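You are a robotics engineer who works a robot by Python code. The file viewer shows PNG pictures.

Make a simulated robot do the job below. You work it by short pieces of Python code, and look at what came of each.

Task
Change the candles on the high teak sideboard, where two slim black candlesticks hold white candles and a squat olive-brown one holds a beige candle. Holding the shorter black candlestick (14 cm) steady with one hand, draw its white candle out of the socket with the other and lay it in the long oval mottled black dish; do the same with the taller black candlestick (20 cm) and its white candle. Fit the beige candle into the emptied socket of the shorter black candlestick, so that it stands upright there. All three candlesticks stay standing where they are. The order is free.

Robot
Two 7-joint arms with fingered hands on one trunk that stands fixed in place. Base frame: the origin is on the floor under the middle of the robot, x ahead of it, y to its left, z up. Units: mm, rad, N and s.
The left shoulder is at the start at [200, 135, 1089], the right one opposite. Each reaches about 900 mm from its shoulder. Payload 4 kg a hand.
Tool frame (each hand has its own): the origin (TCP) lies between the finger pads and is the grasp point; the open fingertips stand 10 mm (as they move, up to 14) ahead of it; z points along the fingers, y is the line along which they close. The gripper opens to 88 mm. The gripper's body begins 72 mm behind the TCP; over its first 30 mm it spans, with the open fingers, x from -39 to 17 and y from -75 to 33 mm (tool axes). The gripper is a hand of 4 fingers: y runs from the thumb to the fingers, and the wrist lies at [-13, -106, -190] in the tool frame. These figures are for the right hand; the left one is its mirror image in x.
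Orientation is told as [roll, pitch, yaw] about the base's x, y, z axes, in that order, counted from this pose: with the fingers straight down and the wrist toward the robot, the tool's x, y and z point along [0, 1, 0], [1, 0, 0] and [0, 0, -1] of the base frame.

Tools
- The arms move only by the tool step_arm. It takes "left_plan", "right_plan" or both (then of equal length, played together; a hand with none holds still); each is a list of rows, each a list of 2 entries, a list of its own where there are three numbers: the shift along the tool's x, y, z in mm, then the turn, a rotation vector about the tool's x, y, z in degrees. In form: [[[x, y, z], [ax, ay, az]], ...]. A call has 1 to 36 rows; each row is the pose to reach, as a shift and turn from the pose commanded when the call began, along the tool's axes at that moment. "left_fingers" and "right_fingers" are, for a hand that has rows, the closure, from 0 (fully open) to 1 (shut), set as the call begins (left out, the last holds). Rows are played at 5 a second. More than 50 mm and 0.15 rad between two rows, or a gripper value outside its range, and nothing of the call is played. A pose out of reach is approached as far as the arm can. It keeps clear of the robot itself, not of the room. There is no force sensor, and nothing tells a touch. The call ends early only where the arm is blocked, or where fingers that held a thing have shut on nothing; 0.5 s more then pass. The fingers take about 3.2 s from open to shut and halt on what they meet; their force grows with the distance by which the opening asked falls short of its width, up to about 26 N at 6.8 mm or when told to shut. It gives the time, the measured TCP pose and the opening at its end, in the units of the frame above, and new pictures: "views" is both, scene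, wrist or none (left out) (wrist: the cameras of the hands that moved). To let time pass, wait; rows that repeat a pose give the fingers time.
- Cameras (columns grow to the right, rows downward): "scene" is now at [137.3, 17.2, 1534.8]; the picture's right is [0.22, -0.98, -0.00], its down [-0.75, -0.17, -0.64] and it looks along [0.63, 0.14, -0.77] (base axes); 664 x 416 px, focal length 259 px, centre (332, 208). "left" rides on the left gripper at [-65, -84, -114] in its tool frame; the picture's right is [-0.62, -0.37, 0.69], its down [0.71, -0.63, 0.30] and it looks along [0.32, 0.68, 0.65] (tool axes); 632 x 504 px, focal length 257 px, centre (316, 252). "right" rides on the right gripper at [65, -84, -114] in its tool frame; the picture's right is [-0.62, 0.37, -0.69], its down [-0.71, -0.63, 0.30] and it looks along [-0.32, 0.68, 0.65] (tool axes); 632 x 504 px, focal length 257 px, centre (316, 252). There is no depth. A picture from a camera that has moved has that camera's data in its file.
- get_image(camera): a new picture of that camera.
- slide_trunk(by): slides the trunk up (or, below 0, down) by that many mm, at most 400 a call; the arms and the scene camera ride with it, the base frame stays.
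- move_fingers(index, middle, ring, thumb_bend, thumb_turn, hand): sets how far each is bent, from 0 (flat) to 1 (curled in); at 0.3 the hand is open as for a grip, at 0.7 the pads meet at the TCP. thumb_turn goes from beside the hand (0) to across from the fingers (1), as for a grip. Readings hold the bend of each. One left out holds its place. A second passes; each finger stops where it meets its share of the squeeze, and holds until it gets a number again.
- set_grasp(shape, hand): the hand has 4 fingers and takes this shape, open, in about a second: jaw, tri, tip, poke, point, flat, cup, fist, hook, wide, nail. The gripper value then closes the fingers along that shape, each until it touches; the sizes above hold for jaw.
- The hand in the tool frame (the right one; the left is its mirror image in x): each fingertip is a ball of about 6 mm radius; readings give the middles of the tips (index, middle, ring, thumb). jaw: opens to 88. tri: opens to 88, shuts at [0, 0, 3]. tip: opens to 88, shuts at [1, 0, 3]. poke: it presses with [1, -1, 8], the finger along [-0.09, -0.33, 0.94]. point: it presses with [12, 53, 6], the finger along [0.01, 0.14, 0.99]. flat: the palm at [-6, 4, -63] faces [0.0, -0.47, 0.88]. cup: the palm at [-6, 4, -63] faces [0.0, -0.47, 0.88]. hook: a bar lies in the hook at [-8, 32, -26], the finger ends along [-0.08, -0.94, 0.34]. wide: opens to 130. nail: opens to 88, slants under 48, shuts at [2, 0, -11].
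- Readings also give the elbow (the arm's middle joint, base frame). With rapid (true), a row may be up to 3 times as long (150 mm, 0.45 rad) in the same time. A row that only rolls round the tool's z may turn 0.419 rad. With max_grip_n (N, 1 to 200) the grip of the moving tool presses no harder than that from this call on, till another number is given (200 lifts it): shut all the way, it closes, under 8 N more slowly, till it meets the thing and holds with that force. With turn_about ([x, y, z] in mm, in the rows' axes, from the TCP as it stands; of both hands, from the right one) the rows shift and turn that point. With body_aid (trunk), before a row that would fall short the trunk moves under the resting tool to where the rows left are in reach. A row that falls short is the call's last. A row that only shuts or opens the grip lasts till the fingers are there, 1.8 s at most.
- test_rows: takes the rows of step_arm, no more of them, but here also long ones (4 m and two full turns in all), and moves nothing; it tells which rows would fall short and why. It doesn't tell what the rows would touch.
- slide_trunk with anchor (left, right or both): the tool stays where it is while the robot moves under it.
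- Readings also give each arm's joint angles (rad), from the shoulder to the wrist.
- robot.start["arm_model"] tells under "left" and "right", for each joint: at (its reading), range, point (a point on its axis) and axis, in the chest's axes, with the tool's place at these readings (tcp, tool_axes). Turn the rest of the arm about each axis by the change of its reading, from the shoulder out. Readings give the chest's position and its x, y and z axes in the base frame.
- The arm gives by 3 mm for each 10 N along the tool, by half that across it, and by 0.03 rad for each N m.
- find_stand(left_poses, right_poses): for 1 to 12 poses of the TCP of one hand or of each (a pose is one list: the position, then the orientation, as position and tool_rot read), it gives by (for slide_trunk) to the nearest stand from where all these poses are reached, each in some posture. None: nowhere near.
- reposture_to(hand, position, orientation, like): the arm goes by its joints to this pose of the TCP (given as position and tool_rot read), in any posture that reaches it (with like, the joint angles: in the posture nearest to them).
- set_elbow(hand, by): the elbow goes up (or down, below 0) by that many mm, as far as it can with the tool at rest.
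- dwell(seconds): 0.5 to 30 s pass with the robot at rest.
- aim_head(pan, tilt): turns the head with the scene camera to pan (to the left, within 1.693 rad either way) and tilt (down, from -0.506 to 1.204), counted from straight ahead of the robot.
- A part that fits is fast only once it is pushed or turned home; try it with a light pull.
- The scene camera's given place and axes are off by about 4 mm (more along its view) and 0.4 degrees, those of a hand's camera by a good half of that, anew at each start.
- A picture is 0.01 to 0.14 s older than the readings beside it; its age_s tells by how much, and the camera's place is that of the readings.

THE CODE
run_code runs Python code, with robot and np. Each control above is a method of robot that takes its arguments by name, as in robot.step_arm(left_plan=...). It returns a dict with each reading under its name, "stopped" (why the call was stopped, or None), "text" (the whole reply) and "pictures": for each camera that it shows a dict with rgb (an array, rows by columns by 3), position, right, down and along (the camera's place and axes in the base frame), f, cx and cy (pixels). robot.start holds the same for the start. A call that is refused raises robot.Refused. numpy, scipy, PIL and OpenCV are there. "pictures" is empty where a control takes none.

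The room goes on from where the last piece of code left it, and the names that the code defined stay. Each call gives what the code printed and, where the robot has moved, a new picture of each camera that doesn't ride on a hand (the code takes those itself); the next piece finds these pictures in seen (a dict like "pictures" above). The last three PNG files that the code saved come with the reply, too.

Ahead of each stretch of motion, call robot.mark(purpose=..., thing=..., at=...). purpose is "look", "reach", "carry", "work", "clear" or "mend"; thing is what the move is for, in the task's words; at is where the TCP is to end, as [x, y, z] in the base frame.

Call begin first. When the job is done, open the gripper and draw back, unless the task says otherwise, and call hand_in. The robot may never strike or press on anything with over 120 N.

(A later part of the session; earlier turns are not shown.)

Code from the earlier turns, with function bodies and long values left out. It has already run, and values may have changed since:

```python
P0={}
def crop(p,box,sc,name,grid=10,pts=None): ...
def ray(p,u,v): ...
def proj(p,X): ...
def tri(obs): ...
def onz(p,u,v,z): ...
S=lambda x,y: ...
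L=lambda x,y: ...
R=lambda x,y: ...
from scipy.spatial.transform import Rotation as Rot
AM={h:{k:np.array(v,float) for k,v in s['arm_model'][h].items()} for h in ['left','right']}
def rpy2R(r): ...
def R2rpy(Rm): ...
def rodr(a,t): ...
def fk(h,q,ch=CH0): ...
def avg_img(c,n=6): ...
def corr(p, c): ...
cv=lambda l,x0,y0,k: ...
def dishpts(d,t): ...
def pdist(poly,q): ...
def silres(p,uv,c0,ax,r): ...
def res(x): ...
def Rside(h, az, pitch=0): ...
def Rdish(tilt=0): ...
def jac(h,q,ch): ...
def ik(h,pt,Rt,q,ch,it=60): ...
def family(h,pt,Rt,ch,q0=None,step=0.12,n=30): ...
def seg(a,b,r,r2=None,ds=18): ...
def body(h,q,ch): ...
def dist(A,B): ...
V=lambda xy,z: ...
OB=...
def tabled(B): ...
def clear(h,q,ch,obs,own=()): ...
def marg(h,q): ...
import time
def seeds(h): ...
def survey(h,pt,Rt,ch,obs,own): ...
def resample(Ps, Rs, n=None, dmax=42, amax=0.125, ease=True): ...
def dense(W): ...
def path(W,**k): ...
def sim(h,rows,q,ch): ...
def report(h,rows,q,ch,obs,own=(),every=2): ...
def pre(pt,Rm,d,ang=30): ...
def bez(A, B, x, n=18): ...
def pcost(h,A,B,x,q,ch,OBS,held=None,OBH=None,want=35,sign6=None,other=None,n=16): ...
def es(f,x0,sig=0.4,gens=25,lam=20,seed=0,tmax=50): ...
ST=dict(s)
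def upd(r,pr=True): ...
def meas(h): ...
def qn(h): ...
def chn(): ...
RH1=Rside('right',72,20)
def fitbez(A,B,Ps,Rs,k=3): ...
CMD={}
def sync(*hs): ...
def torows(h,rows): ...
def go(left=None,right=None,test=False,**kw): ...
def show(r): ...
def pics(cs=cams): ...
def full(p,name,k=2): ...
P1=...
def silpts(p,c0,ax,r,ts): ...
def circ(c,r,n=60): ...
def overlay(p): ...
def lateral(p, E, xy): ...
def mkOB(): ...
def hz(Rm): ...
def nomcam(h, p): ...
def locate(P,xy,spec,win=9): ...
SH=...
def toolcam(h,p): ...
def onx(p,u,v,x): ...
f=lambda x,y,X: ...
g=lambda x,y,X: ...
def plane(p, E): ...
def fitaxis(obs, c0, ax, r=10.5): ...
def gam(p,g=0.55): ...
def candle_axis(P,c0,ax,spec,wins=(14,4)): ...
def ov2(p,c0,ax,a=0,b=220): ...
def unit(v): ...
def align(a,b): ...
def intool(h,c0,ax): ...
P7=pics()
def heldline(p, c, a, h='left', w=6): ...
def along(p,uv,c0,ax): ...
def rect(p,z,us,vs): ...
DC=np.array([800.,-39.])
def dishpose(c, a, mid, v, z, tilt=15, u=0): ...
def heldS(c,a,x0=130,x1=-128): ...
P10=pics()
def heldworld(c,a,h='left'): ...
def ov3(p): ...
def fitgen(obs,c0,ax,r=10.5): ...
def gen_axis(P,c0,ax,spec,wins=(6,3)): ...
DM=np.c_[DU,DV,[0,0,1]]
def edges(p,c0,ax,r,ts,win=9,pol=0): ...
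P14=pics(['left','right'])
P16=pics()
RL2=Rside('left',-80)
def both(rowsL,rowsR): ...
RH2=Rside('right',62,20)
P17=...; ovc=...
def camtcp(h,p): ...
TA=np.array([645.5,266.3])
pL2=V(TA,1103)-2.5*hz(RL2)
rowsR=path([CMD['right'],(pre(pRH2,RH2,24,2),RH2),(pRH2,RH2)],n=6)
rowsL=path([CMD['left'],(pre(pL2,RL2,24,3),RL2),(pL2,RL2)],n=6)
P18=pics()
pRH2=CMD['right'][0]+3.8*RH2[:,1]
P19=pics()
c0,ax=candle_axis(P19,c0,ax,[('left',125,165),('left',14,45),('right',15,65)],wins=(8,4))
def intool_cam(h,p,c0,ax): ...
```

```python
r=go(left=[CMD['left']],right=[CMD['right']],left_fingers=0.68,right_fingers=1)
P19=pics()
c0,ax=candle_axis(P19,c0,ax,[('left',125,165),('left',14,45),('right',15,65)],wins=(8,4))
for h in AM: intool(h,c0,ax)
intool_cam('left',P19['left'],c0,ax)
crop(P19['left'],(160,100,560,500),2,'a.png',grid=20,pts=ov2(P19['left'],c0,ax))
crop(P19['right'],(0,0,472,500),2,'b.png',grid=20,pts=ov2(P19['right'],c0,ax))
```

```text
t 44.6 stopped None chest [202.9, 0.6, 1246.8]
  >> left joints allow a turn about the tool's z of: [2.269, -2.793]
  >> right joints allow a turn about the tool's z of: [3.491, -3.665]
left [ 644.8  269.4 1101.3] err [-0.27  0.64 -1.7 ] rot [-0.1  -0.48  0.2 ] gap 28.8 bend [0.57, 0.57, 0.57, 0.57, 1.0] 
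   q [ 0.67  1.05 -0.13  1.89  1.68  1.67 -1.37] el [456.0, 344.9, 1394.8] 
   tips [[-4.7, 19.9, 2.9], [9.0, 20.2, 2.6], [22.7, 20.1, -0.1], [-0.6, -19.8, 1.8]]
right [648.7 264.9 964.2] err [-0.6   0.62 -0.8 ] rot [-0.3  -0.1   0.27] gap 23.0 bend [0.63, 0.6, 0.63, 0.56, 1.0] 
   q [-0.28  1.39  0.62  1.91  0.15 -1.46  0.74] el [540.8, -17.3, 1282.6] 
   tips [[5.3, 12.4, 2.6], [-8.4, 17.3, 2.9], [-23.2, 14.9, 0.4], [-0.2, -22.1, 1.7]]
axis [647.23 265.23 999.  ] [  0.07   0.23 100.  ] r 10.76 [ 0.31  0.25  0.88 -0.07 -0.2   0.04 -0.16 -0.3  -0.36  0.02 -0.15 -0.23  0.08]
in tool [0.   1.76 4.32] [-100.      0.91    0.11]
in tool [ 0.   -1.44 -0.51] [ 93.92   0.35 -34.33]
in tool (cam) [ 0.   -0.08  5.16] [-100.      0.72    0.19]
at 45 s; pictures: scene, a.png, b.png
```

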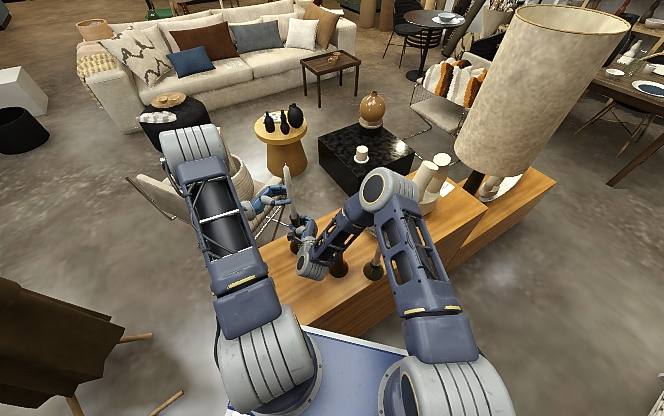

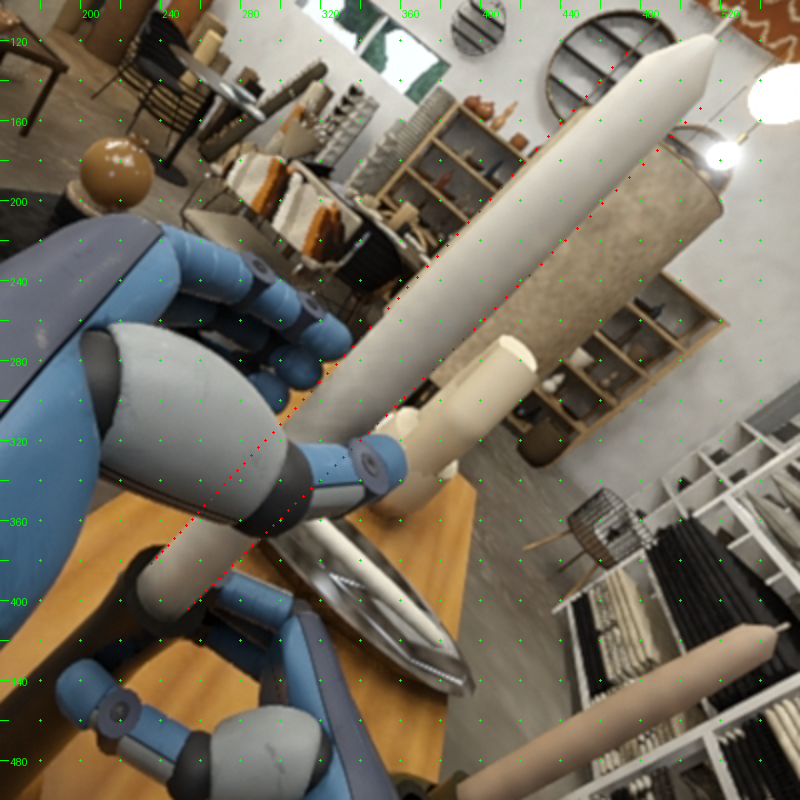

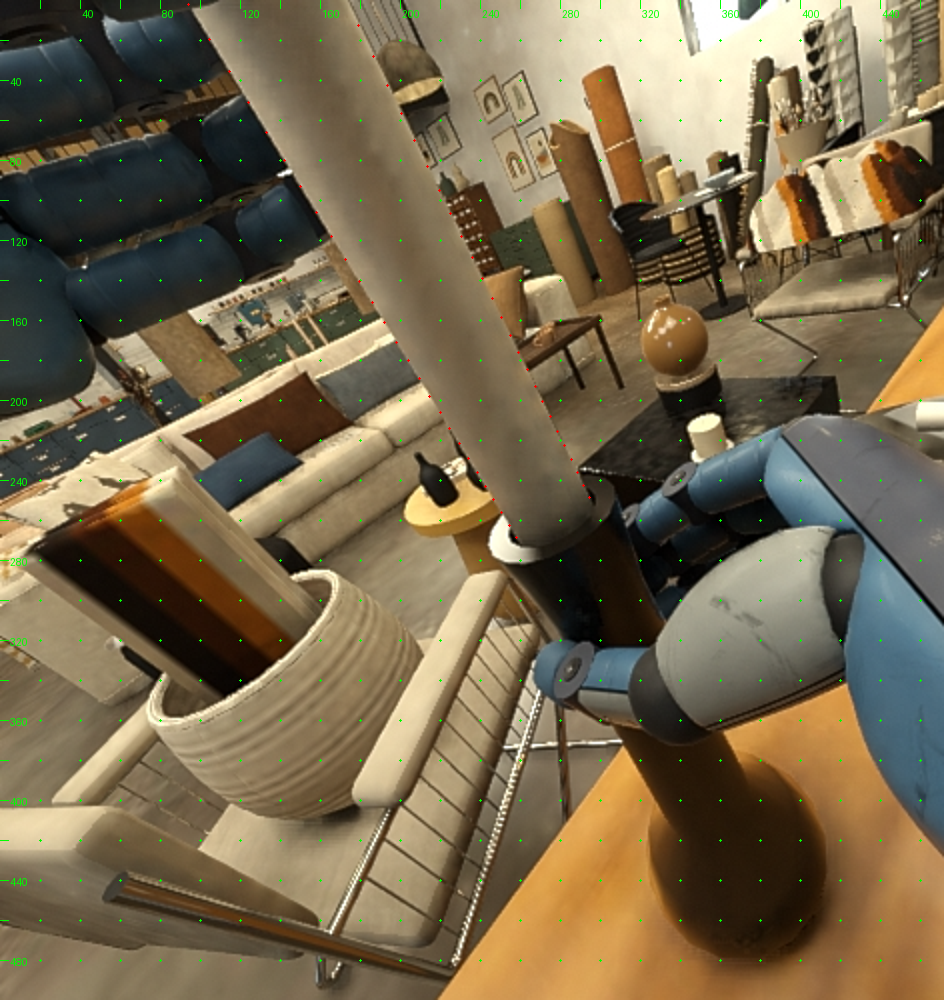

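```python
pL2=CMD['left'][0]+2.2*RL2[:,2]+1.4*RL2[:,1]
robot.mark(purpose='reach',thing='white candle of the taller black candlestick',at=pL2.tolist())
r=go(left=[(pL2,RL2)])
P20=pics(['left','right'])
c0,ax=candle_axis(P20,c0,ax,[('left',125,165),('left',14,45),('right',15,65)],wins=(6,3))
c,a=intool('left',c0,ax);c_,a_=intool_cam('left',P20['left'],c0,ax)
if 0.8<(c[2]+c_[2])/2<4.2:
    r=go(left=[CMD['left']],left_fingers=1,max_grip_n=10)
    P20=pics(['left','right'])
    c0,ax=candle_axis(P20,c0,ax,[('left',128,168),('left',14,45),('right',15,65)],wins=(8,3))
    c,a=intool('left',c0,ax);c_,a_=intool_cam('left',P20['left'],c0,ax)
crop(P20['left'],(160,100,560,500),2,'a.png',grid=20,pts=ov2(P20['left'],c0,ax))
crop(P20['right'],(0,0,472,500),2,'b.png',grid=20,pts=ov2(P20['right'],c0,ax))
```

```text
t 45.1 stopped None chest [202.9, 0.6, 1246.8]
  >> left joints allow a turn about the tool's z of: [2.269, -2.793]
left [ 646.2  267.6 1101.6] err [-0.63  0.76 -1.4 ] rot [-0.1  -0.48  0.2 ] gap 28.7 bend [0.57, 0.58, 0.57, 0.57, 1.0] 
   q [ 0.67  1.05 -0.13  1.9   1.68  1.67 -1.37] el [457.1, 346.8, 1391.5] 
   tips [[-4.7, 19.9, 2.9], [9.0, 20.2, 2.6], [22.7, 20.1, -0.1], [-0.6, -19.8, 1.8]]
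right [648.7 264.8 964.2] err [-0.6   0.52 -0.8 ] rot [-0.3  -0.1   0.27] gap 23.0 bend [0.63, 0.6, 0.63, 0.56, 1.0] 
   q [-0.28  1.39  0.62  1.91  0.15 -1.46  0.74] el [540.8, -17.3, 1282.6] 
   tips [[5.3, 12.4, 2.6], [-8.4, 17.3, 2.9], [-23.2, 14.9, 0.4], [-0.2, -22.1, 1.7]]
axis [645.93 264.83 999.  ] [  0.29  -0.23 100.  ] r 10.49 [ 0.11 -0.19  0.25 -0.3   0.11 -0.01  0.04  0.04 -0.01 -0.02 -0.06  0.03 -0.  ]
in tool [ 0.   -0.51  2.97] [-99.99   1.04   0.6 ]
in tool (cam) [ 0.   -1.02  2.42] [-99.99   0.61   0.89]
t 46.7 stopped None chest [202.9, 0.6, 1246.8]
  >> left joints allow a turn about the tool's z of: [2.269, -2.793]
left [ 646.2  267.6 1101.9] err [-0.63  0.76 -1.1 ] rot [-0.1  -0.48  0.2 ] gap 14.4 bend [0.66, 0.66, 0.65, 0.61, 1.0] 
   q [ 0.67  1.05 -0.13  1.9   1.68  1.67 -1.37] el [457.1, 346.8, 1391.5] 
   tips [[-4.9, 9.2, 3.4], [8.4, 11.4, 3.6], [23.8, 11.2, -0.3], [-0.6, -16.4, 2.1]]
right [648.6 264.9 964.2] err [-0.7   0.62 -0.8 ] rot [-0.3  -0.1   0.27] gap 22.7 bend [0.63, 0.6, 0.63, 0.56, 1.0] 
   q [-0.28  1.39  0.62  1.91  0.15 -1.46  0.74] el [540.8, -17.3, 1282.6] 
   tips [[5.3, 12.4, 2.6], [-9.3, 16.0, 2.8], [-23.2, 14.9, 0.4], [-0.2, -22.1, 1.7]]
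axis [643.86 263.53 999.  ] [  0.26   0.96 100.  ] r 10.81 [ 0.54  0.47  1.25  0.08 -0.19 -0.32 -0.16 -0.71 -0.42 -0.01 -0.03 -0.46  0.09]
in tool [ 0.   -2.59  2.66] [-99.99   1.22  -0.58]
in tool (cam) [ 0.   -3.12  2.08] [-100.      0.9    -0.28]
at 47 s; pictures: scene, a.png, b.png
```

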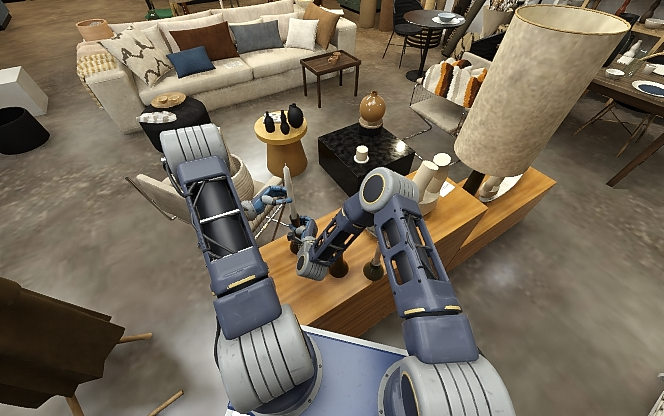

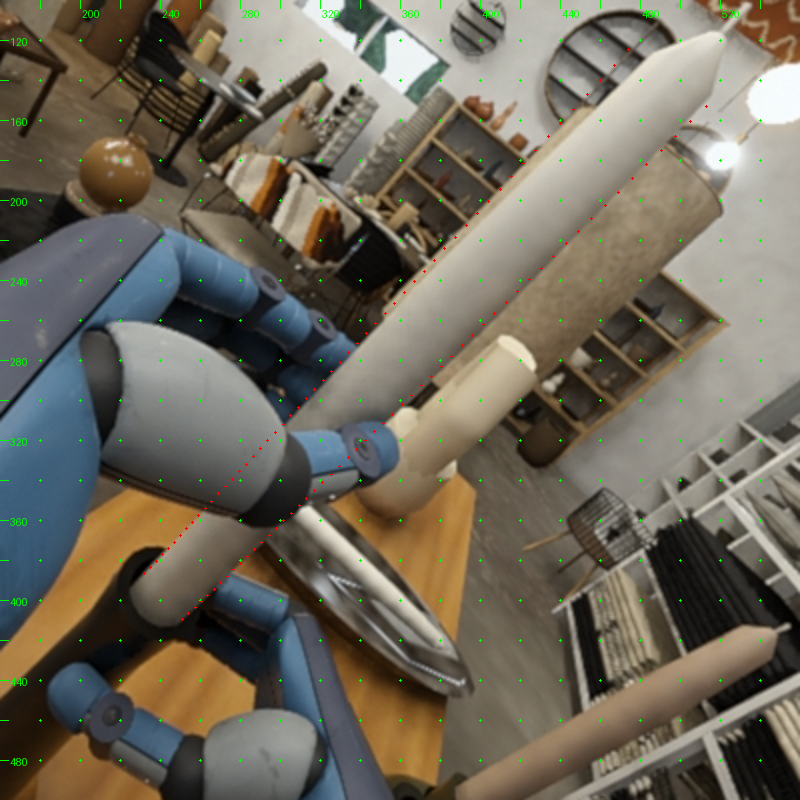

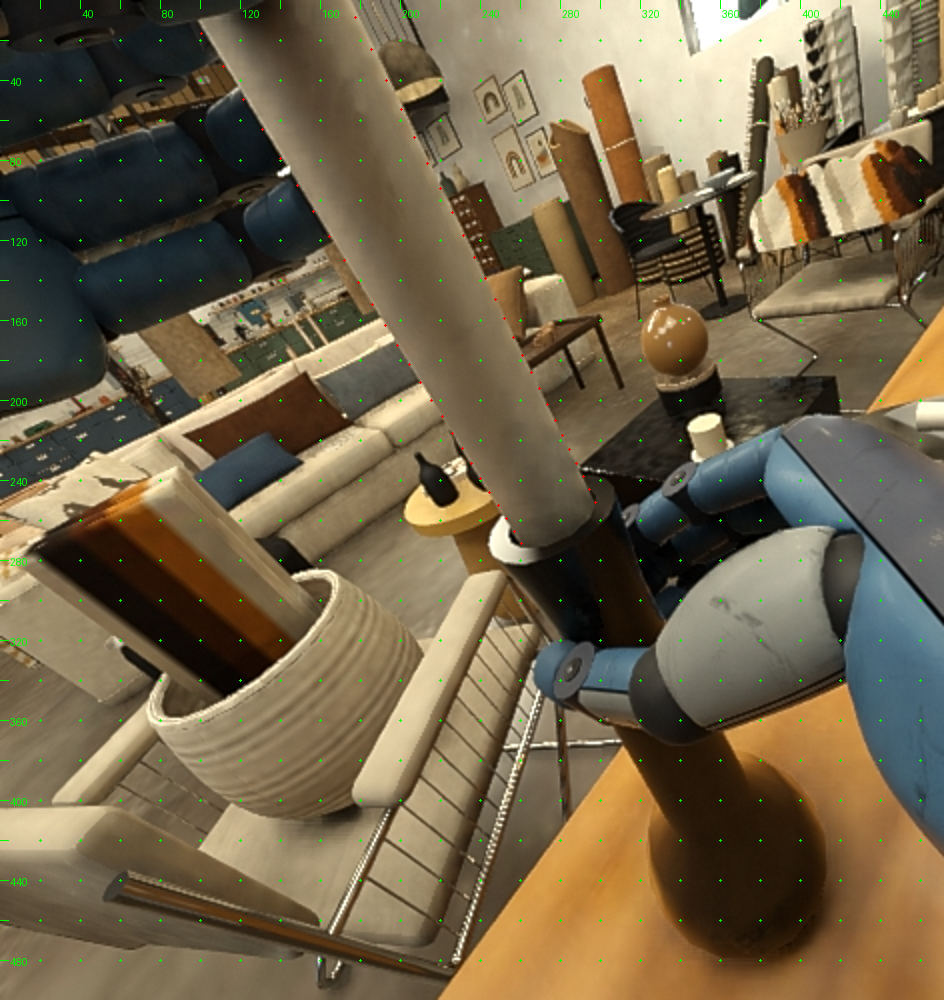

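```python
p=CMD['left'][0];rowsL=[(p+[0,0,d_],RL2) for d_ in(3,8,15,23,32,41,48,52)]
robot.mark(purpose='work',thing='white candle of the taller black candlestick (draw out)',at=rowsL[-1][0].tolist())
r=go(left=rowsL)
P21=pics()
c0,ax=candle_axis(P21,c0,ax,[('left',178,218),('left',52,88),('right',45,95)],wins=(10,4,2))
c,a=intool('left',c0,ax);intool_cam('left',P21['left'],c0,ax)
crop(P21['left'],(160,50,560,500),2,'a.png',grid=20,pts=ov2(P21['left'],c0,ax,0,280))
crop(P21['right'],(0,0,472,500),2,'b.png',grid=20,pts=ov2(P21['right'],c0,ax))
```

```text
t 48.8 stopped None chest [202.9, 0.6, 1246.8]
  >> left joints allow a turn about the tool's z of: [2.618, -2.793]
left [ 646.2  268.6 1154.9] err [-0.63  1.76 -0.1 ] rot [-0.1  -0.48  0.2 ] gap 13.6 bend [0.66, 0.66, 0.66, 0.61, 1.0] 
   q [ 0.67  0.92 -0.13  1.96  1.67  1.66 -1.29] el [438.2, 329.4, 1439.2] 
   tips [[-4.9, 9.2, 3.4], [10.0, 10.3, 2.6], [23.8, 11.2, -0.3], [-0.6, -16.4, 2.1]]
right [648.7 264.8 964.2] err [-0.6   0.52 -0.8 ] rot [-0.3  -0.1   0.27] gap 22.7 bend [0.63, 0.6, 0.63, 0.56, 1.0] 
   q [-0.28  1.39  0.62  1.91  0.15 -1.46  0.74] el [540.6, -17.0, 1279.1] 
   tips [[5.3, 12.4, 2.6], [-9.3, 16.0, 2.8], [-23.2, 14.9, 0.4], [-0.2, -22.1, 1.7]]
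axis [640.62 265.44 999.  ] [  1.79   0.06 100.  ] r 10.75 [ 0.44  0.36  0.93  0.13 -0.54  0.1  -0.38 -0.36 -0.34  0.03  0.05 -0.41  0.08]
in tool [ 0.   -3.28  2.52] [-99.97   2.58   0.58]
in tool (cam) [ 0.   -3.85  1.79] [-99.97   2.55   0.7 ]
at 49 s; pictures: scene, a.png, b.png
```

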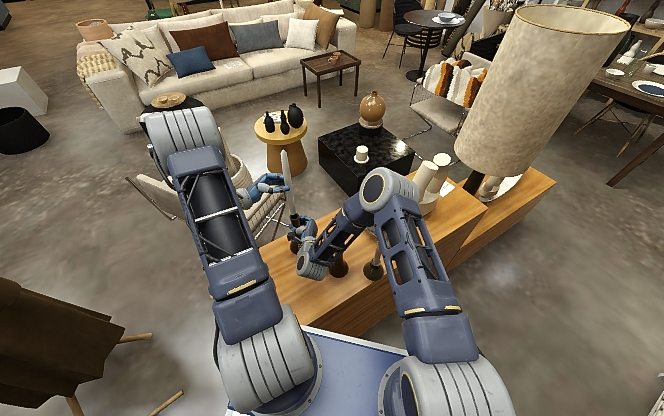

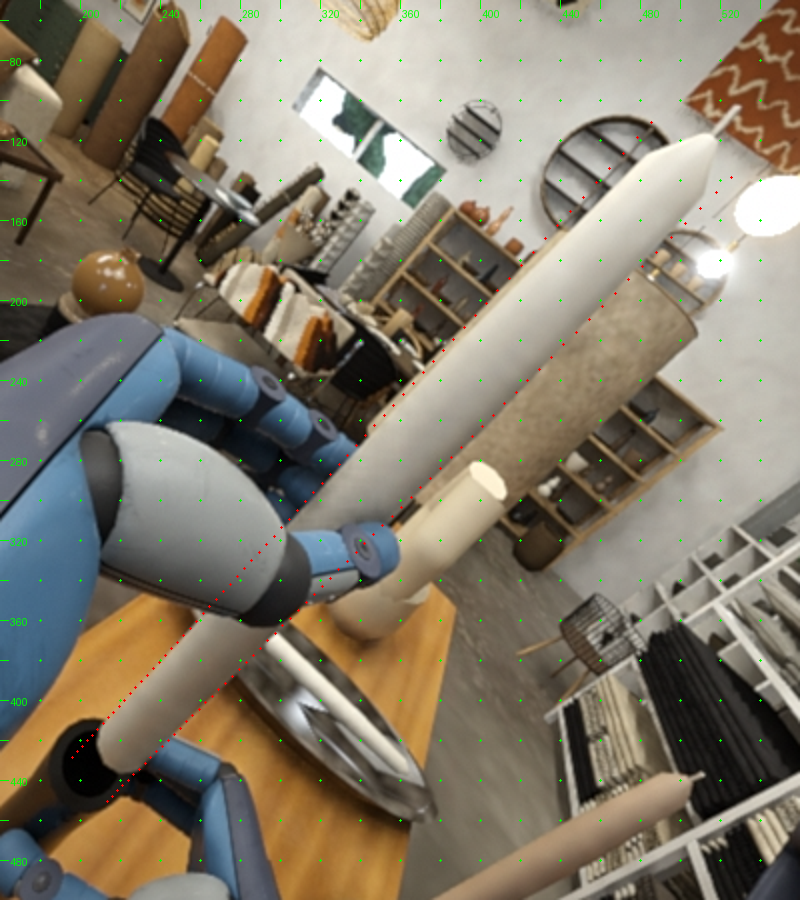

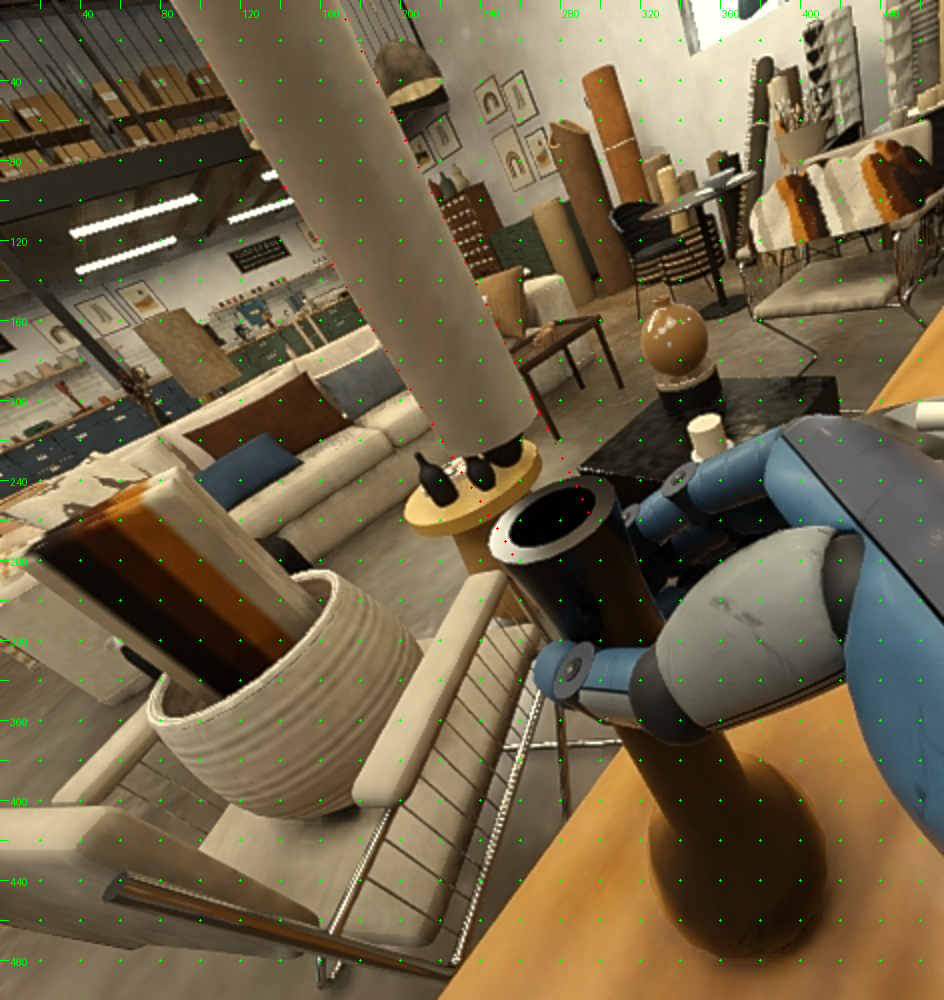

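```python
c=np.array([0,-3.2,2.5]);a=unit([-1,0.026,0.005])
print('bottom',along(P21['right'],(490/2,432/2),c0,ax),'top',along(P21['left'],(160+714/2,50+138/2),c0,ax))
for p,uvs in[(P16['left'],[(1017/2,325/2),(556/2,816/2)]),(P14['left'],[(987/2,236/2),(454/2,848/2)])]:
    print([((onz(p,*uv,842.5)-V(DC,0))@DM).round(1) for uv in uvs])
obs=['shS','taS','sqS','sqC','vase']
AR=CMD['right'];pRH1=V(SH,907)+0.5*hz(RH1)+1.5*RH1[:,1]
W=[AR,(pre(AR[0],RH2,48,5),RH2),(np.array([600,175,992.]),Rside('right',67,20)),(pRH1+[0,22,84],RH1),(pRH1+[-1,0,50],RH1),(pRH1,RH1)]
rr=path(W,dmax=26);print(len(rr))
QR=report('right',rr,qn('right'),chn(),obs,every=1)
bR=body('right',QR[-1],chn());OB['Rarm']=np.vstack([bR['arm'],bR['hand'],bR['fing']])
OBS=np.vstack([OB[k][::2] for k in obs+['Rarm']])
AL=CMD['left'];BL=dishpose(c,a,4,34,880,tilt=8,u=-3);H=heldS(c,a)
cL,xL=es(lambda x:pcost('left',AL,BL,x,qn('left'),chn(),OBS,held=H,want=60),np.zeros(12),sig=0.3,gens=60,tmax=40);print(cL,xL)
rl=resample(*bez(AL,BL,xL,80),dmax=35,amax=0.11);QL=report('left',rl+[dishpose(c,a,4,34,842,tilt=8,u=-3)],qn('left'),chn(),obs+['Rarm'],every=1)
print([round(dist(np.c_[H[:,:3]@Rm.T+p,H[:,3]],OBS)) for p,Rm in rl])
```

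```text
bottom 28.881077664371364 top 280.43798344093847
[array([-127.5,   -0.5,  842.5]), array([126.6,  -0.2, 842.5])]
[array([-127.7,   -0.7,  842.5]), array([129.9,   1.4, 842.5])]
12
0 [644. 257. 969.] [-0.26  1.38  0.62  1.95  0.15 -1.48  0.75] m0.53  (21, 'taS') el [ 544.  -20. 1286.] wr [ 465.  145. 1022.]
1 [633. 241. 976.] [-0.24  1.36  0.62  2.02  0.14 -1.52  0.76] m0.48  (31, 'taS') el [ 545.  -28. 1294.] wr [ 454.  130. 1029.]
2 [621. 220. 983.] [-0.21  1.33  0.6   2.11  0.12 -1.57  0.78] m0.43  (46, 'taS') el [ 547.  -39. 1302.] wr [ 442.  108. 1036.]
3 [609. 198. 989.] [-0.17  1.31  0.57  2.2   0.05 -1.59  0.8 ] m0.37  (39, 'shS') el [ 549.  -54. 1312.] wr [ 435.   80. 1042.]
4 [600. 175. 992.] [-0.13  1.28  0.52  2.27 -0.04 -1.6   0.82] m0.30  (35, 'shS') el [ 551.  -70. 1319.] wr [ 431.   48. 1045.]
5 [593. 151. 992.] [-0.09  1.27  0.46  2.32 -0.15 -1.61  0.84] m0.24  (36, 'shS') el [ 553.  -87. 1323.] wr [ 430.   17. 1045.]
6 [588. 126. 991.] [-0.04  1.25  0.39  2.37 -0.26 -1.61  0.86] m0.20  (39, 'shS') el [ 554. -105. 1327.] wr [ 430.  -14. 1044.]
7 [586. 105. 980.] [-0.02  1.28  0.34  2.37 -0.33 -1.63  0.87] m0.20  (33, 'shS') el [ 557. -117. 1317.] wr [ 429.  -36. 1033.]
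8 [586.  97. 956.] [-0.01  1.35  0.3   2.32 -0.37 -1.64  0.88] m0.24  (27, 'shS') el [ 561. -119. 1293.] wr [ 429.  -44. 1009.]
9 [586.  97. 931.] [-0.02  1.42  0.28  2.26 -0.39 -1.65  0.88] m0.31  (20, 'shS') el [ 563. -117. 1267.] wr [429. -44. 984.]
10 [587.  97. 915.] [-0.03  1.46  0.27  2.22 -0.4  -1.66  0.88] m0.35  (19, 'shS') el [ 564. -115. 1251.] wr [429. -44. 968.]
11 [587.  97. 907.] [-0.03  1.48  0.27  2.2  -0.41 -1.66  0.89] m0.35  (18, 'shS') el [ 564. -115. 1244.] wr [430. -44. 960.]
12.209031952633731 [ 0.56  0.78  1.3   4.58 -0.01 -2.03 -0.28  0.18 -0.26  0.07  0.91 -0.57]
0 [ 648.  266. 1156.] [ 0.65  0.9  -0.14  1.95  1.65  1.64 -1.29] m0.37  (129, 'taS') el [ 441.  326. 1442.] wr [ 514.  438. 1149.]
1 [ 652.  265. 1156.] [ 0.63  0.88 -0.16  1.92  1.62  1.6  -1.3 ] m0.40  (134, 'taS') el [ 441.  318. 1449.] wr [ 524.  441. 1164.]
2 [ 656.  264. 1158.] [ 0.6   0.85 -0.19  1.89  1.57  1.56 -1.32] m0.45  (137, 'taS') el [ 441.  308. 1458.] wr [ 536.  444. 1182.]
3 [ 660.  262. 1158.] [ 0.57  0.82 -0.21  1.86  1.53  1.52 -1.33] m0.49  (140, 'taS') el [ 442.  297. 1466.] wr [ 548.  444. 1200.]
4 [ 664.  260. 1159.] [ 0.53  0.8  -0.24  1.84  1.48  1.47 -1.34] m0.53  (143, 'taS') el [ 442.  287. 1473.] wr [ 561.  443. 1218.]
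5 [ 668.  258. 1159.] [ 0.49  0.77 -0.26  1.81  1.44  1.43 -1.35] m0.58  (146, 'taS') el [ 442.  276. 1480.] wr [ 573.  439. 1236.]
6 [ 673.  256. 1159.] [ 0.45  0.75 -0.28  1.79  1.39  1.38 -1.36] m0.63  (147, 'taS') el [ 442.  264. 1486.] wr [ 586.  432. 1253.]
7 [ 677.  253. 1159.] [ 0.41  0.73 -0.3   1.76  1.34  1.33 -1.36] m0.67  (146, 'taS') el [ 442.  252. 1492.] wr [ 599.  424. 1269.]
8 [ 682.  250. 1158.] [ 0.37  0.71 -0.32  1.74  1.29  1.28 -1.36] m0.72  (146, 'taS') el [ 442.  240. 1497.] wr [ 611.  413. 1284.]
9 [ 686.  247. 1157.] [ 0.32  0.7  -0.34  1.72  1.23  1.23 -1.37] m0.77  (146, 'taS') el [ 443.  228. 1501.] wr [ 624.  400. 1298.]
10 [ 691.  243. 1155.] [ 0.27  0.68 -0.36  1.7   1.17  1.18 -1.36] m0.82  (145, 'taS') el [ 444.  215. 1505.] wr [ 636.  385. 1311.]
11 [ 696.  238. 1152.] [ 0.21  0.67 -0.37  1.68  1.11  1.13 -1.36] m0.88  (145, 'taS') el [ 445.  202. 1507.] wr [ 649.  367. 1321.]
12 [ 701.  233. 1149.] [ 0.16  0.67 -0.39  1.67  1.05  1.08 -1.35] m0.90  (144, 'taS') el [ 447.  189. 1509.] wr [ 662.  348. 1329.]
13 [ 706.  226. 1144.] [ 0.1   0.67 -0.41  1.65  0.99  1.03 -1.33] m0.91  (142, 'taS') el [ 450.  174. 1509.] wr [ 674.  326. 1335.]
14 [ 712.  218. 1138.] [ 0.03  0.68 -0.43  1.63  0.92  0.98 -1.31] m0.93  (140, 'taS') el [ 454.  159. 1507.] wr [ 687.  301. 1337.]
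15 [ 718.  208. 1129.] [-0.04  0.7  -0.46  1.61  0.85  0.94 -1.28] m0.95  (137, 'taS') el [ 459.  142. 1502.] wr [ 700.  274. 1336.]
16 [ 725.  194. 1116.] [-0.11  0.73 -0.48  1.59  0.79  0.9  -1.25] m0.98  (133, 'taS') el [ 467.  123. 1494.] wr [ 716.  243. 1328.]
17 [ 735.  172. 1095.] [-0.18  0.79 -0.49  1.54  0.73  0.88 -1.21] m1.02  (128, 'taS') el [ 480.  102. 1478.] wr [ 733.  206. 1310.]
18 [ 743.  149. 1071.] [-0.22  0.86 -0.48  1.5   0.72  0.87 -1.18] m1.07  (126, 'taS') el [ 492.   87. 1459.] wr [ 749.  178. 1287.]
19 [ 750.  126. 1047.] [-0.24  0.92 -0.45  1.45  0.73  0.87 -1.16] m1.12  (130, 'taS') el [ 504.   79. 1440.] wr [ 760.  157. 1262.]
20 [ 757.  102. 1023.] [-0.24  0.98 -0.41  1.4   0.76  0.87 -1.16] m1.08  (132, 'Rarm') el [ 514.   75. 1421.] wr [ 770.  140. 1237.]
21 [764.  78. 999.] [-0.23  1.03 -0.37  1.36  0.8   0.85 -1.16] m1.03  (121, 'sqC') el [ 523.   73. 1402.] wr [ 777.  127. 1211.]
22 [771.  54. 976.] [-0.22  1.09 -0.32  1.32  0.85  0.82 -1.18] m0.97  (110, 'sqC') el [ 532.   73. 1384.] wr [ 781.  113. 1185.]
23 [779.  30. 953.] [-0.21  1.14 -0.27  1.29  0.9   0.77 -1.2 ] m0.92  (103, 'sqC') el [ 538.   72. 1366.] wr [ 783.   99. 1160.]
24 [788.   5. 932.] [-0.21  1.19 -0.22  1.26  0.96  0.71 -1.24] m0.87  (93, 'Rarm') el [ 543.   69. 1350.] wr [ 783.   81. 1136.]
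25 [799. -20. 912.] [-0.23  1.23 -0.17  1.23  1.01  0.61 -1.27] m0.83  (79, 'Rarm') el [ 546.   62. 1334.] wr [ 781.   58. 1114.]
26 [812. -46. 894.] [-0.27  1.27 -0.15  1.19  1.05  0.49 -1.3 ] m0.79  (54, 'vase') el [ 546.   47. 1319.] wr [ 777.   26. 1096.]
27 [822. -62. 885.] [-0.31  1.3  -0.15  1.16  1.06  0.41 -1.3 ] m0.76  (36, 'vase') el [ 544.   33. 1310.] wr [ 775.    3. 1088.]
28 [825. -67. 882.] [-0.33  1.31 -0.16  1.15  1.06  0.38 -1.29] m0.75  (29, 'vase') el [ 542.   26. 1306.] wr [ 773.   -7. 1085.]
29 [825. -67. 844.] [-0.31  1.4  -0.14  1.08  1.07  0.36 -1.31] m0.66  (27, 'Rarm') el [ 547.   28. 1273.] wr [ 773.   -7. 1047.]
[19, 22, 29, 38, 49, 60, 72, 84, 96, 108, 117, 125, 132, 136, 139, 130, 114, 96, 82, 70, 62, 62, 68, 81, 99, 122, 111, 95, 89]
at 49 s; pictures: none, as the robot has not moved
```

```python
print([((onz(p,*uv,800)-V(DC,0))@DM).round() for p,uv in[(P17['right'],(1095/2,365/2)),(P16['left'],(560/2,430/2)),(P10['left'],(520/2,407/2))]])
for o in([(P17['right'],1020/2,300/2),(P16['right'],958/2,230/2)],[(P1['scene'],260+1020/6,150+87/6),S(1275,155),(P0['right'],648/2,440/2),(P1['left'],702/2,374/2)]):
    X,e=tri(o);print(X,(X-V(DC,0))@DM,e)
def rotlen(A,B,x):
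    Ps,Rs=bez(A,B,x,12);q=Rot.from_matrix(Rs);return (q[1:]*q[:-1].inv()).magnitude().sum()
OBS=np.vstack([OB[k][::2] for k in['shS','taS','sqS','sqC','Rarm']])
cL,xL2=es(lambda x:pcost('left',AL,BL,x,qn('left'),chn(),OBS,held=H,want=60)+4*rotlen(AL,BL,x),xL*0.5,sig=0.3,gens=60,tmax=40);print(cL,xL2)
rl=resample(*bez(AL,BL,xL2,80),dmax=35,amax=0.11);QL=report('left',rl+[dishpose(c,a,4,34,842,tilt=8,u=-3)],qn('left'),chn(),obs+['Rarm'],every=2)
print([round(dist(np.c_[H[:,:3]@Rm.T+p,H[:,3]],OBS)) for p,Rm in rl])
rowsR=rr+[rr[-1]]*(len(rl)-len(rr));both(rl,rowsR)
go(rl,rowsR,test=True)
```

```text
[array([-29., 167., 800.]), array([ 34., 209., 800.]), array([ 31., 204., 800.])]
[ 966.04 -135.57  864.54] [ 24.52 190.51 864.54] [[1.9, -3.8], [-2.1, 4.4]]
[ 923.83 -168.25 1075.9 ] [ -27.1   176.93 1075.9 ] [[-0.8, -0.6], [0.8, -0.4], [-0.3, -0.0], [0.2, 1.4]]
18.28335754846058 [-0.31  0.26  2.19  3.54  1.35 -1.28  0.11 -0.15 -0.18  1.09 -0.06  0.52]
0 [ 647.  265. 1157.] [ 0.65  0.89 -0.15  1.96  1.65  1.63 -1.29] m0.38  (129, 'taS') el [ 440.  324. 1445.] wr [ 513.  436. 1152.]
2 [ 650.  258. 1166.] [ 0.59  0.8  -0.2   1.94  1.57  1.53 -1.27] m0.48  (140, 'taS') el [ 434.  299. 1472.] wr [ 528.  436. 1196.]
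4 [ 653.  250. 1174.] [ 0.5   0.71 -0.26  1.92  1.47  1.41 -1.24] m0.60  (148, 'taS') el [ 427.  270. 1497.] wr [ 547.  427. 1244.]
6 [ 657.  240. 1180.] [ 0.4   0.63 -0.31  1.89  1.35  1.29 -1.2 ] m0.67  (150, 'Rarm') el [ 419.  241. 1517.] wr [ 569.  408. 1287.]
8 [ 663.  228. 1184.] [ 0.29  0.57 -0.35  1.86  1.22  1.17 -1.14] m0.71  (150, 'Rarm') el [ 413.  212. 1532.] wr [ 593.  379. 1324.]
10 [ 670.  213. 1184.] [ 0.17  0.53 -0.38  1.82  1.07  1.06 -1.06] m0.74  (150, 'Rarm') el [ 409.  185. 1540.] wr [ 619.  341. 1353.]
12 [ 679.  195. 1178.] [ 0.03  0.52 -0.42  1.78  0.91  0.96 -0.97] m0.78  (150, 'Rarm') el [ 411.  156. 1543.] wr [ 645.  293. 1369.]
14 [ 692.  169. 1162.] [-0.13  0.55 -0.45  1.74  0.75  0.86 -0.87] m0.82  (149, 'Rarm') el [ 420.  124. 1536.] wr [ 672.  233. 1369.]
16 [ 714.  129. 1124.] [-0.28  0.65 -0.47  1.69  0.64  0.74 -0.79] m0.87  (144, 'Rarm') el [ 441.   84. 1514.] wr [ 700.  161. 1339.]
18 [ 737.   89. 1075.] [-0.35  0.77 -0.44  1.64  0.65  0.62 -0.78] m0.92  (117, 'Rarm') el [ 465.   56. 1484.] wr [ 717.  109. 1291.]
20 [ 759.   51. 1025.] [-0.35  0.88 -0.35  1.59  0.71  0.5  -0.82] m0.98  (83, 'sqC') el [ 488.   44. 1450.] wr [ 729.   72. 1239.]
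22 [781.  14. 974.] [-0.32  1.   -0.23  1.5   0.77  0.38 -0.9 ] m1.06  (70, 'sqC') el [ 511.   43. 1412.] wr [ 739.   45. 1185.]
24 [803. -25. 924.] [-0.26  1.14 -0.08  1.37  0.81  0.28 -1.02] m0.92  (66, 'Rarm') el [ 534.   51. 1365.] wr [ 752.   20. 1131.]
26 [822. -61. 887.] [-0.24  1.28 -0.    1.19  0.78  0.29 -1.11] m0.78  (36, 'vase') el [ 547.   51. 1316.] wr [ 769.   -3. 1090.]
28 [825. -67. 844.] [-0.24  1.4   0.02  1.08  0.77  0.29 -1.15] m0.66  (28, 'vase') el [ 553.   51. 1274.] wr [ 773.   -7. 1047.]
[21, 26, 35, 45, 55, 66, 77, 88, 98, 108, 117, 125, 132, 137, 118, 93, 72, 66, 71, 80, 91, 105, 119, 133, 146, 148, 151, 152]
arm-arm [87, 97, 113, 124, 126, 135, 140, 140, 140, 140, 140, 140, 140, 140, 140, 140, 140, 130, 117, 108, 103, 90, 79, 71, 66, 60, 54, 51]
every row is in reach
at 49 s; pictures: scene
```

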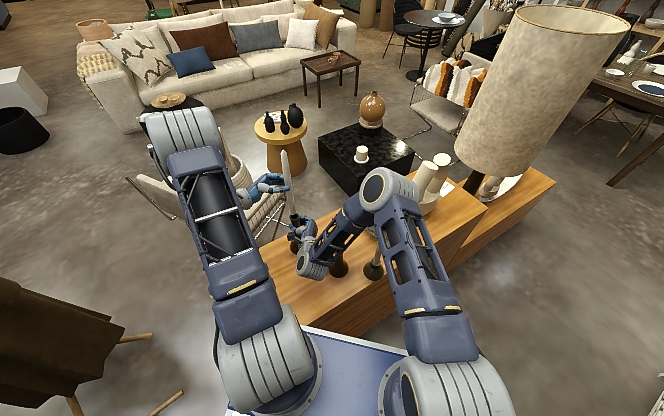

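```python
robot.mark(purpose='clear',thing='taller black candlestick',at=CMD['right'][0].tolist())
r=go(right=[CMD['right']],right_fingers=0.1)
if ST['right_finger_gap']>70:
    robot.mark(purpose='carry',thing='second white candle to the oval dish',at=dishpose(c,a,4,34,843,tilt=8,u=-3)[0].tolist())
    r=go(rl,rowsR)
P22=pics()
crop(P22['left'],(0,0,632,504),2,'a.png',grid=20,pts=ov3(P22['left']))
crop(P22['right'],(200,50,632,350),3,'b.png',grid=20,pts=np.vstack([ov3(P22['right']),proj(P22['right'],circ(V(SH,941),17))]))
for h in AM: print(h,'cam-derived minus cmd',camtcp(h,P22[h])-CMD[h][0])
print('first release',camtcp('left',P14['left']))
```

```text
t 49.9 stopped None chest [202.9, 0.6, 1246.8]
  >> right joints allow a turn about the tool's z of: [3.491, -3.665]
left [ 644.9  268.7 1154.7] err [-1.93  1.86 -0.3 ] rot [-0.1  -0.48  0.2 ] gap 13.6 bend [0.66, 0.66, 0.66, 0.61, 1.0] 
   q [ 0.67  0.92 -0.13  1.96  1.67  1.66 -1.29] el [438.2, 329.4, 1439.2] 
   tips [[-4.9, 9.2, 3.4], [10.0, 10.3, 2.6], [23.8, 11.2, -0.3], [-0.6, -16.4, 2.1]]
right [648.6 264.6 964.1] err [-0.7   0.32 -0.9 ] rot [-0.25 -0.13  0.38] gap 80.2 bend [0.34, 0.35, 0.35, 0.32, 0.98] 
   q [-0.27  1.39  0.62  1.91  0.15 -1.46  0.74] el [541.1, -16.8, 1283.8] 
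   tips [[5.1, 44.6, 4.3], [-7.8, 43.8, 3.8], [-22.3, 45.3, -0.4], [0.2, -46.9, 1.8]]
t 56.1 stopped None chest [202.0, -0.8, 1246.5]
  >> left joints allow a turn about the tool's z of: [0.698, -0.175]
  >> right joints allow a turn about the tool's z of: [5.061, -2.269]
left [824.8 -66.7 884.2] err [-0.65  0.76  2.17] rot [ 0.03 -0.29 -0.14] gap 13.6 bend [0.66, 0.66, 0.66, 0.61, 1.0] 
   q [-0.23  1.29  0.02  1.16  0.73  0.29 -1.11] el [545.8, 53.8, 1312.2] 
   tips [[-4.9, 9.2, 3.4], [10.0, 10.3, 2.6], [23.8, 11.2, -0.3], [-0.6, -16.4, 2.1]]
right [585.6  97.5 908.1] err [-1.28  0.79  1.1 ] rot [-0.   -0.06  0.07] gap 80.2 bend [0.34, 0.34, 0.34, 0.33, 0.98] 
   q [-0.02  1.49  0.28  2.2  -0.41 -1.66  0.87] el [561.8, -117.7, 1241.8] 
   tips [[5.1, 44.6, 4.3], [-9.1, 45.3, 3.6], [-22.3, 46.2, -0.2], [0.2, -45.4, 2.5]]
left cam-derived minus cmd [ 2.34 -1.48  2.32]
right cam-derived minus cmd [-0.97 -0.25  0.65]
first release [796.65 -46.6  845.44]
at 56 s; pictures: scene, a.png, b.png
```

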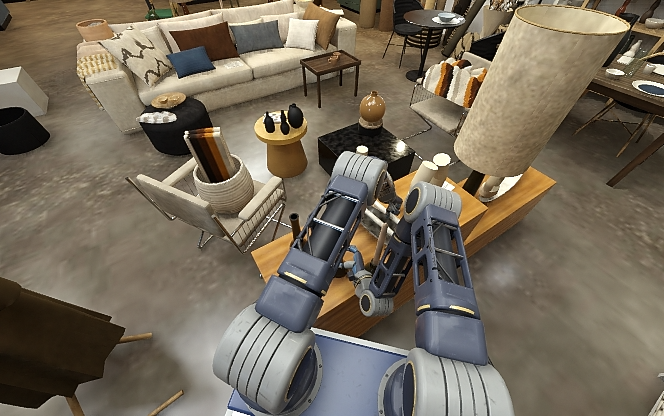

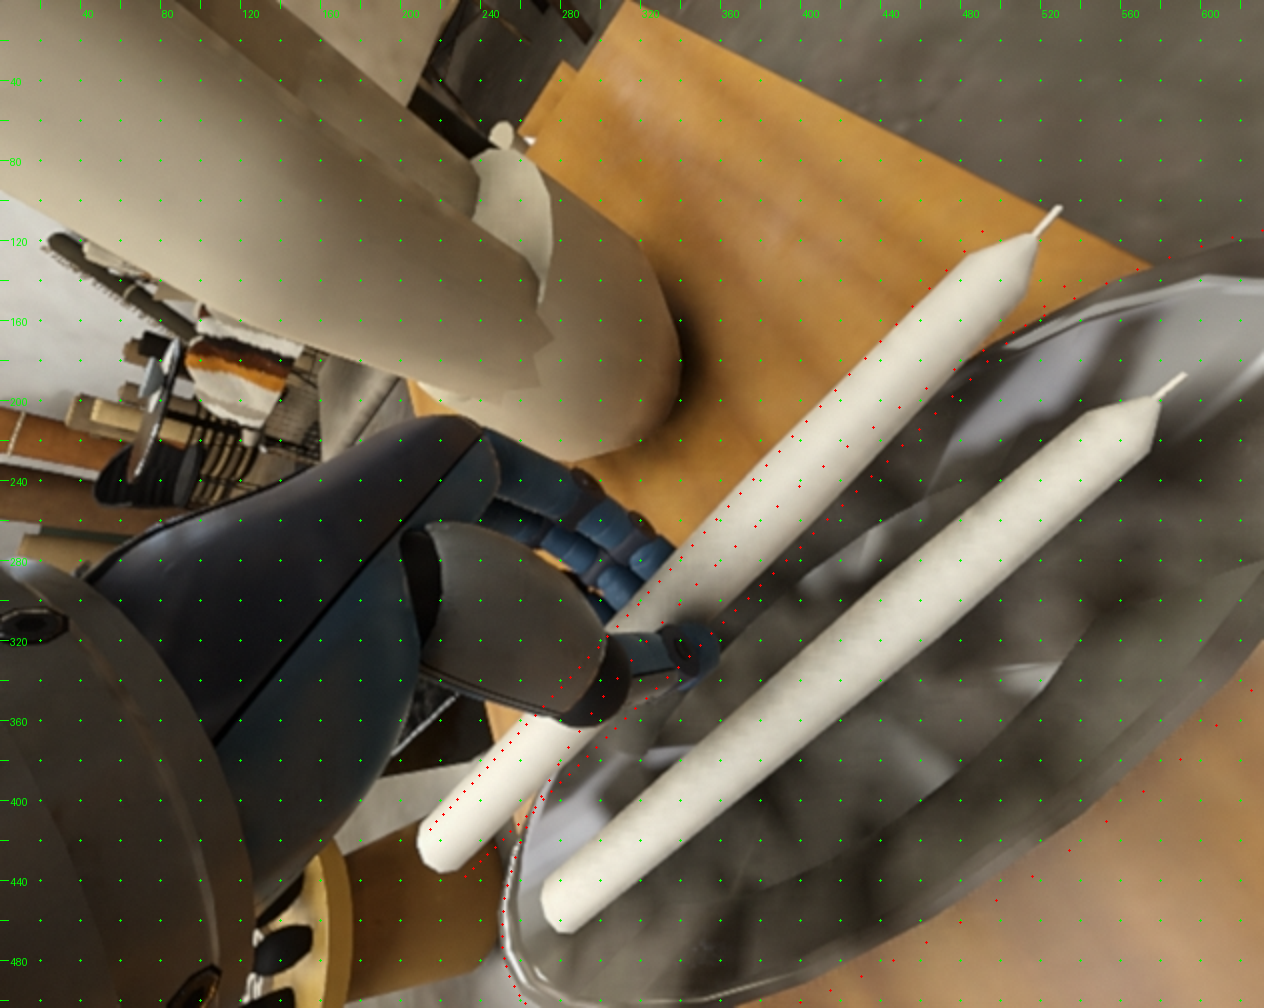

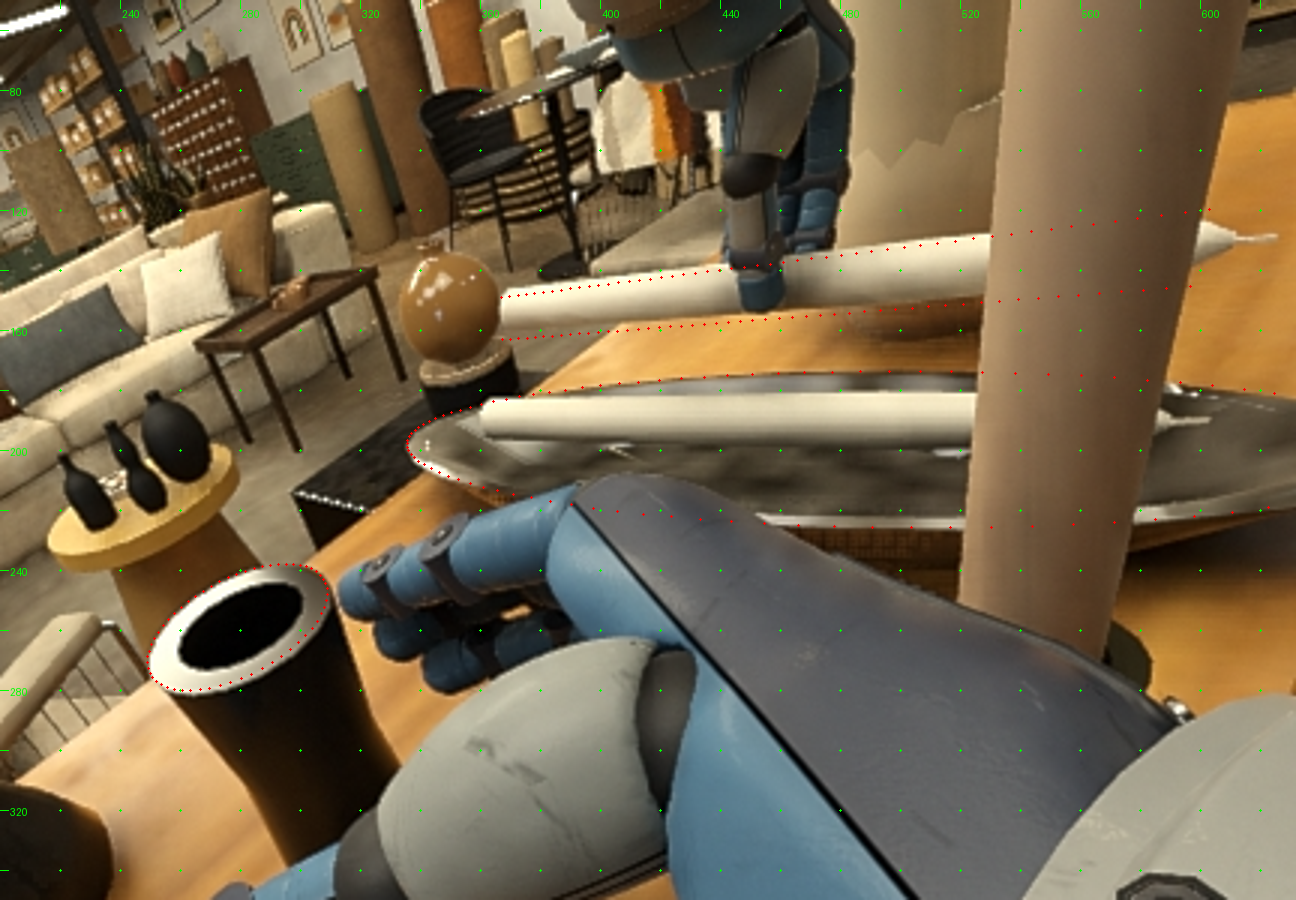

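```python
Lp=lambda x,y:(P22['left'],x/2,y/2);Rp=lambda x,y:(P22['right'],200+x/3,50+y/3)
E={}
for k,o in {'held tip':[Lp(1034,236),Rp(1237,239)],'held foot':[Lp(443,846),Rp(506,309)],'first tip':[Lp(1156,398),Rp(1175,421)],'first foot':[Lp(567,905),Rp(489,418)]}.items():
    X,e=tri(o);E[k]=X;print(k,(X-V(DC,0))@DM,e)
crop(P22['left'],(195,380,315,480),8,'a.png',pts=proj(P22['left'],np.array(list(E.values()))))
crop(P22['right'],(345,135,415,205),10,'b.png',pts=proj(P22['right'],np.array(list(E.values()))))
```

```text
held tip [-132.99   34.76  882.09] [[1.2, -2.5], [-1.6, 0.8]]
held foot [120.38  34.51 886.83] [[-0.5, 0.3], [0.2, 0.2]]
first tip [-129.28    1.83  841.06] [[1.8, -2.5], [-2.0, 0.6]]
first foot [122.22   1.41 841.96] [[-0.7, 0.6], [0.3, 0.2]]
at 56 s; pictures: a.png, b.png
```

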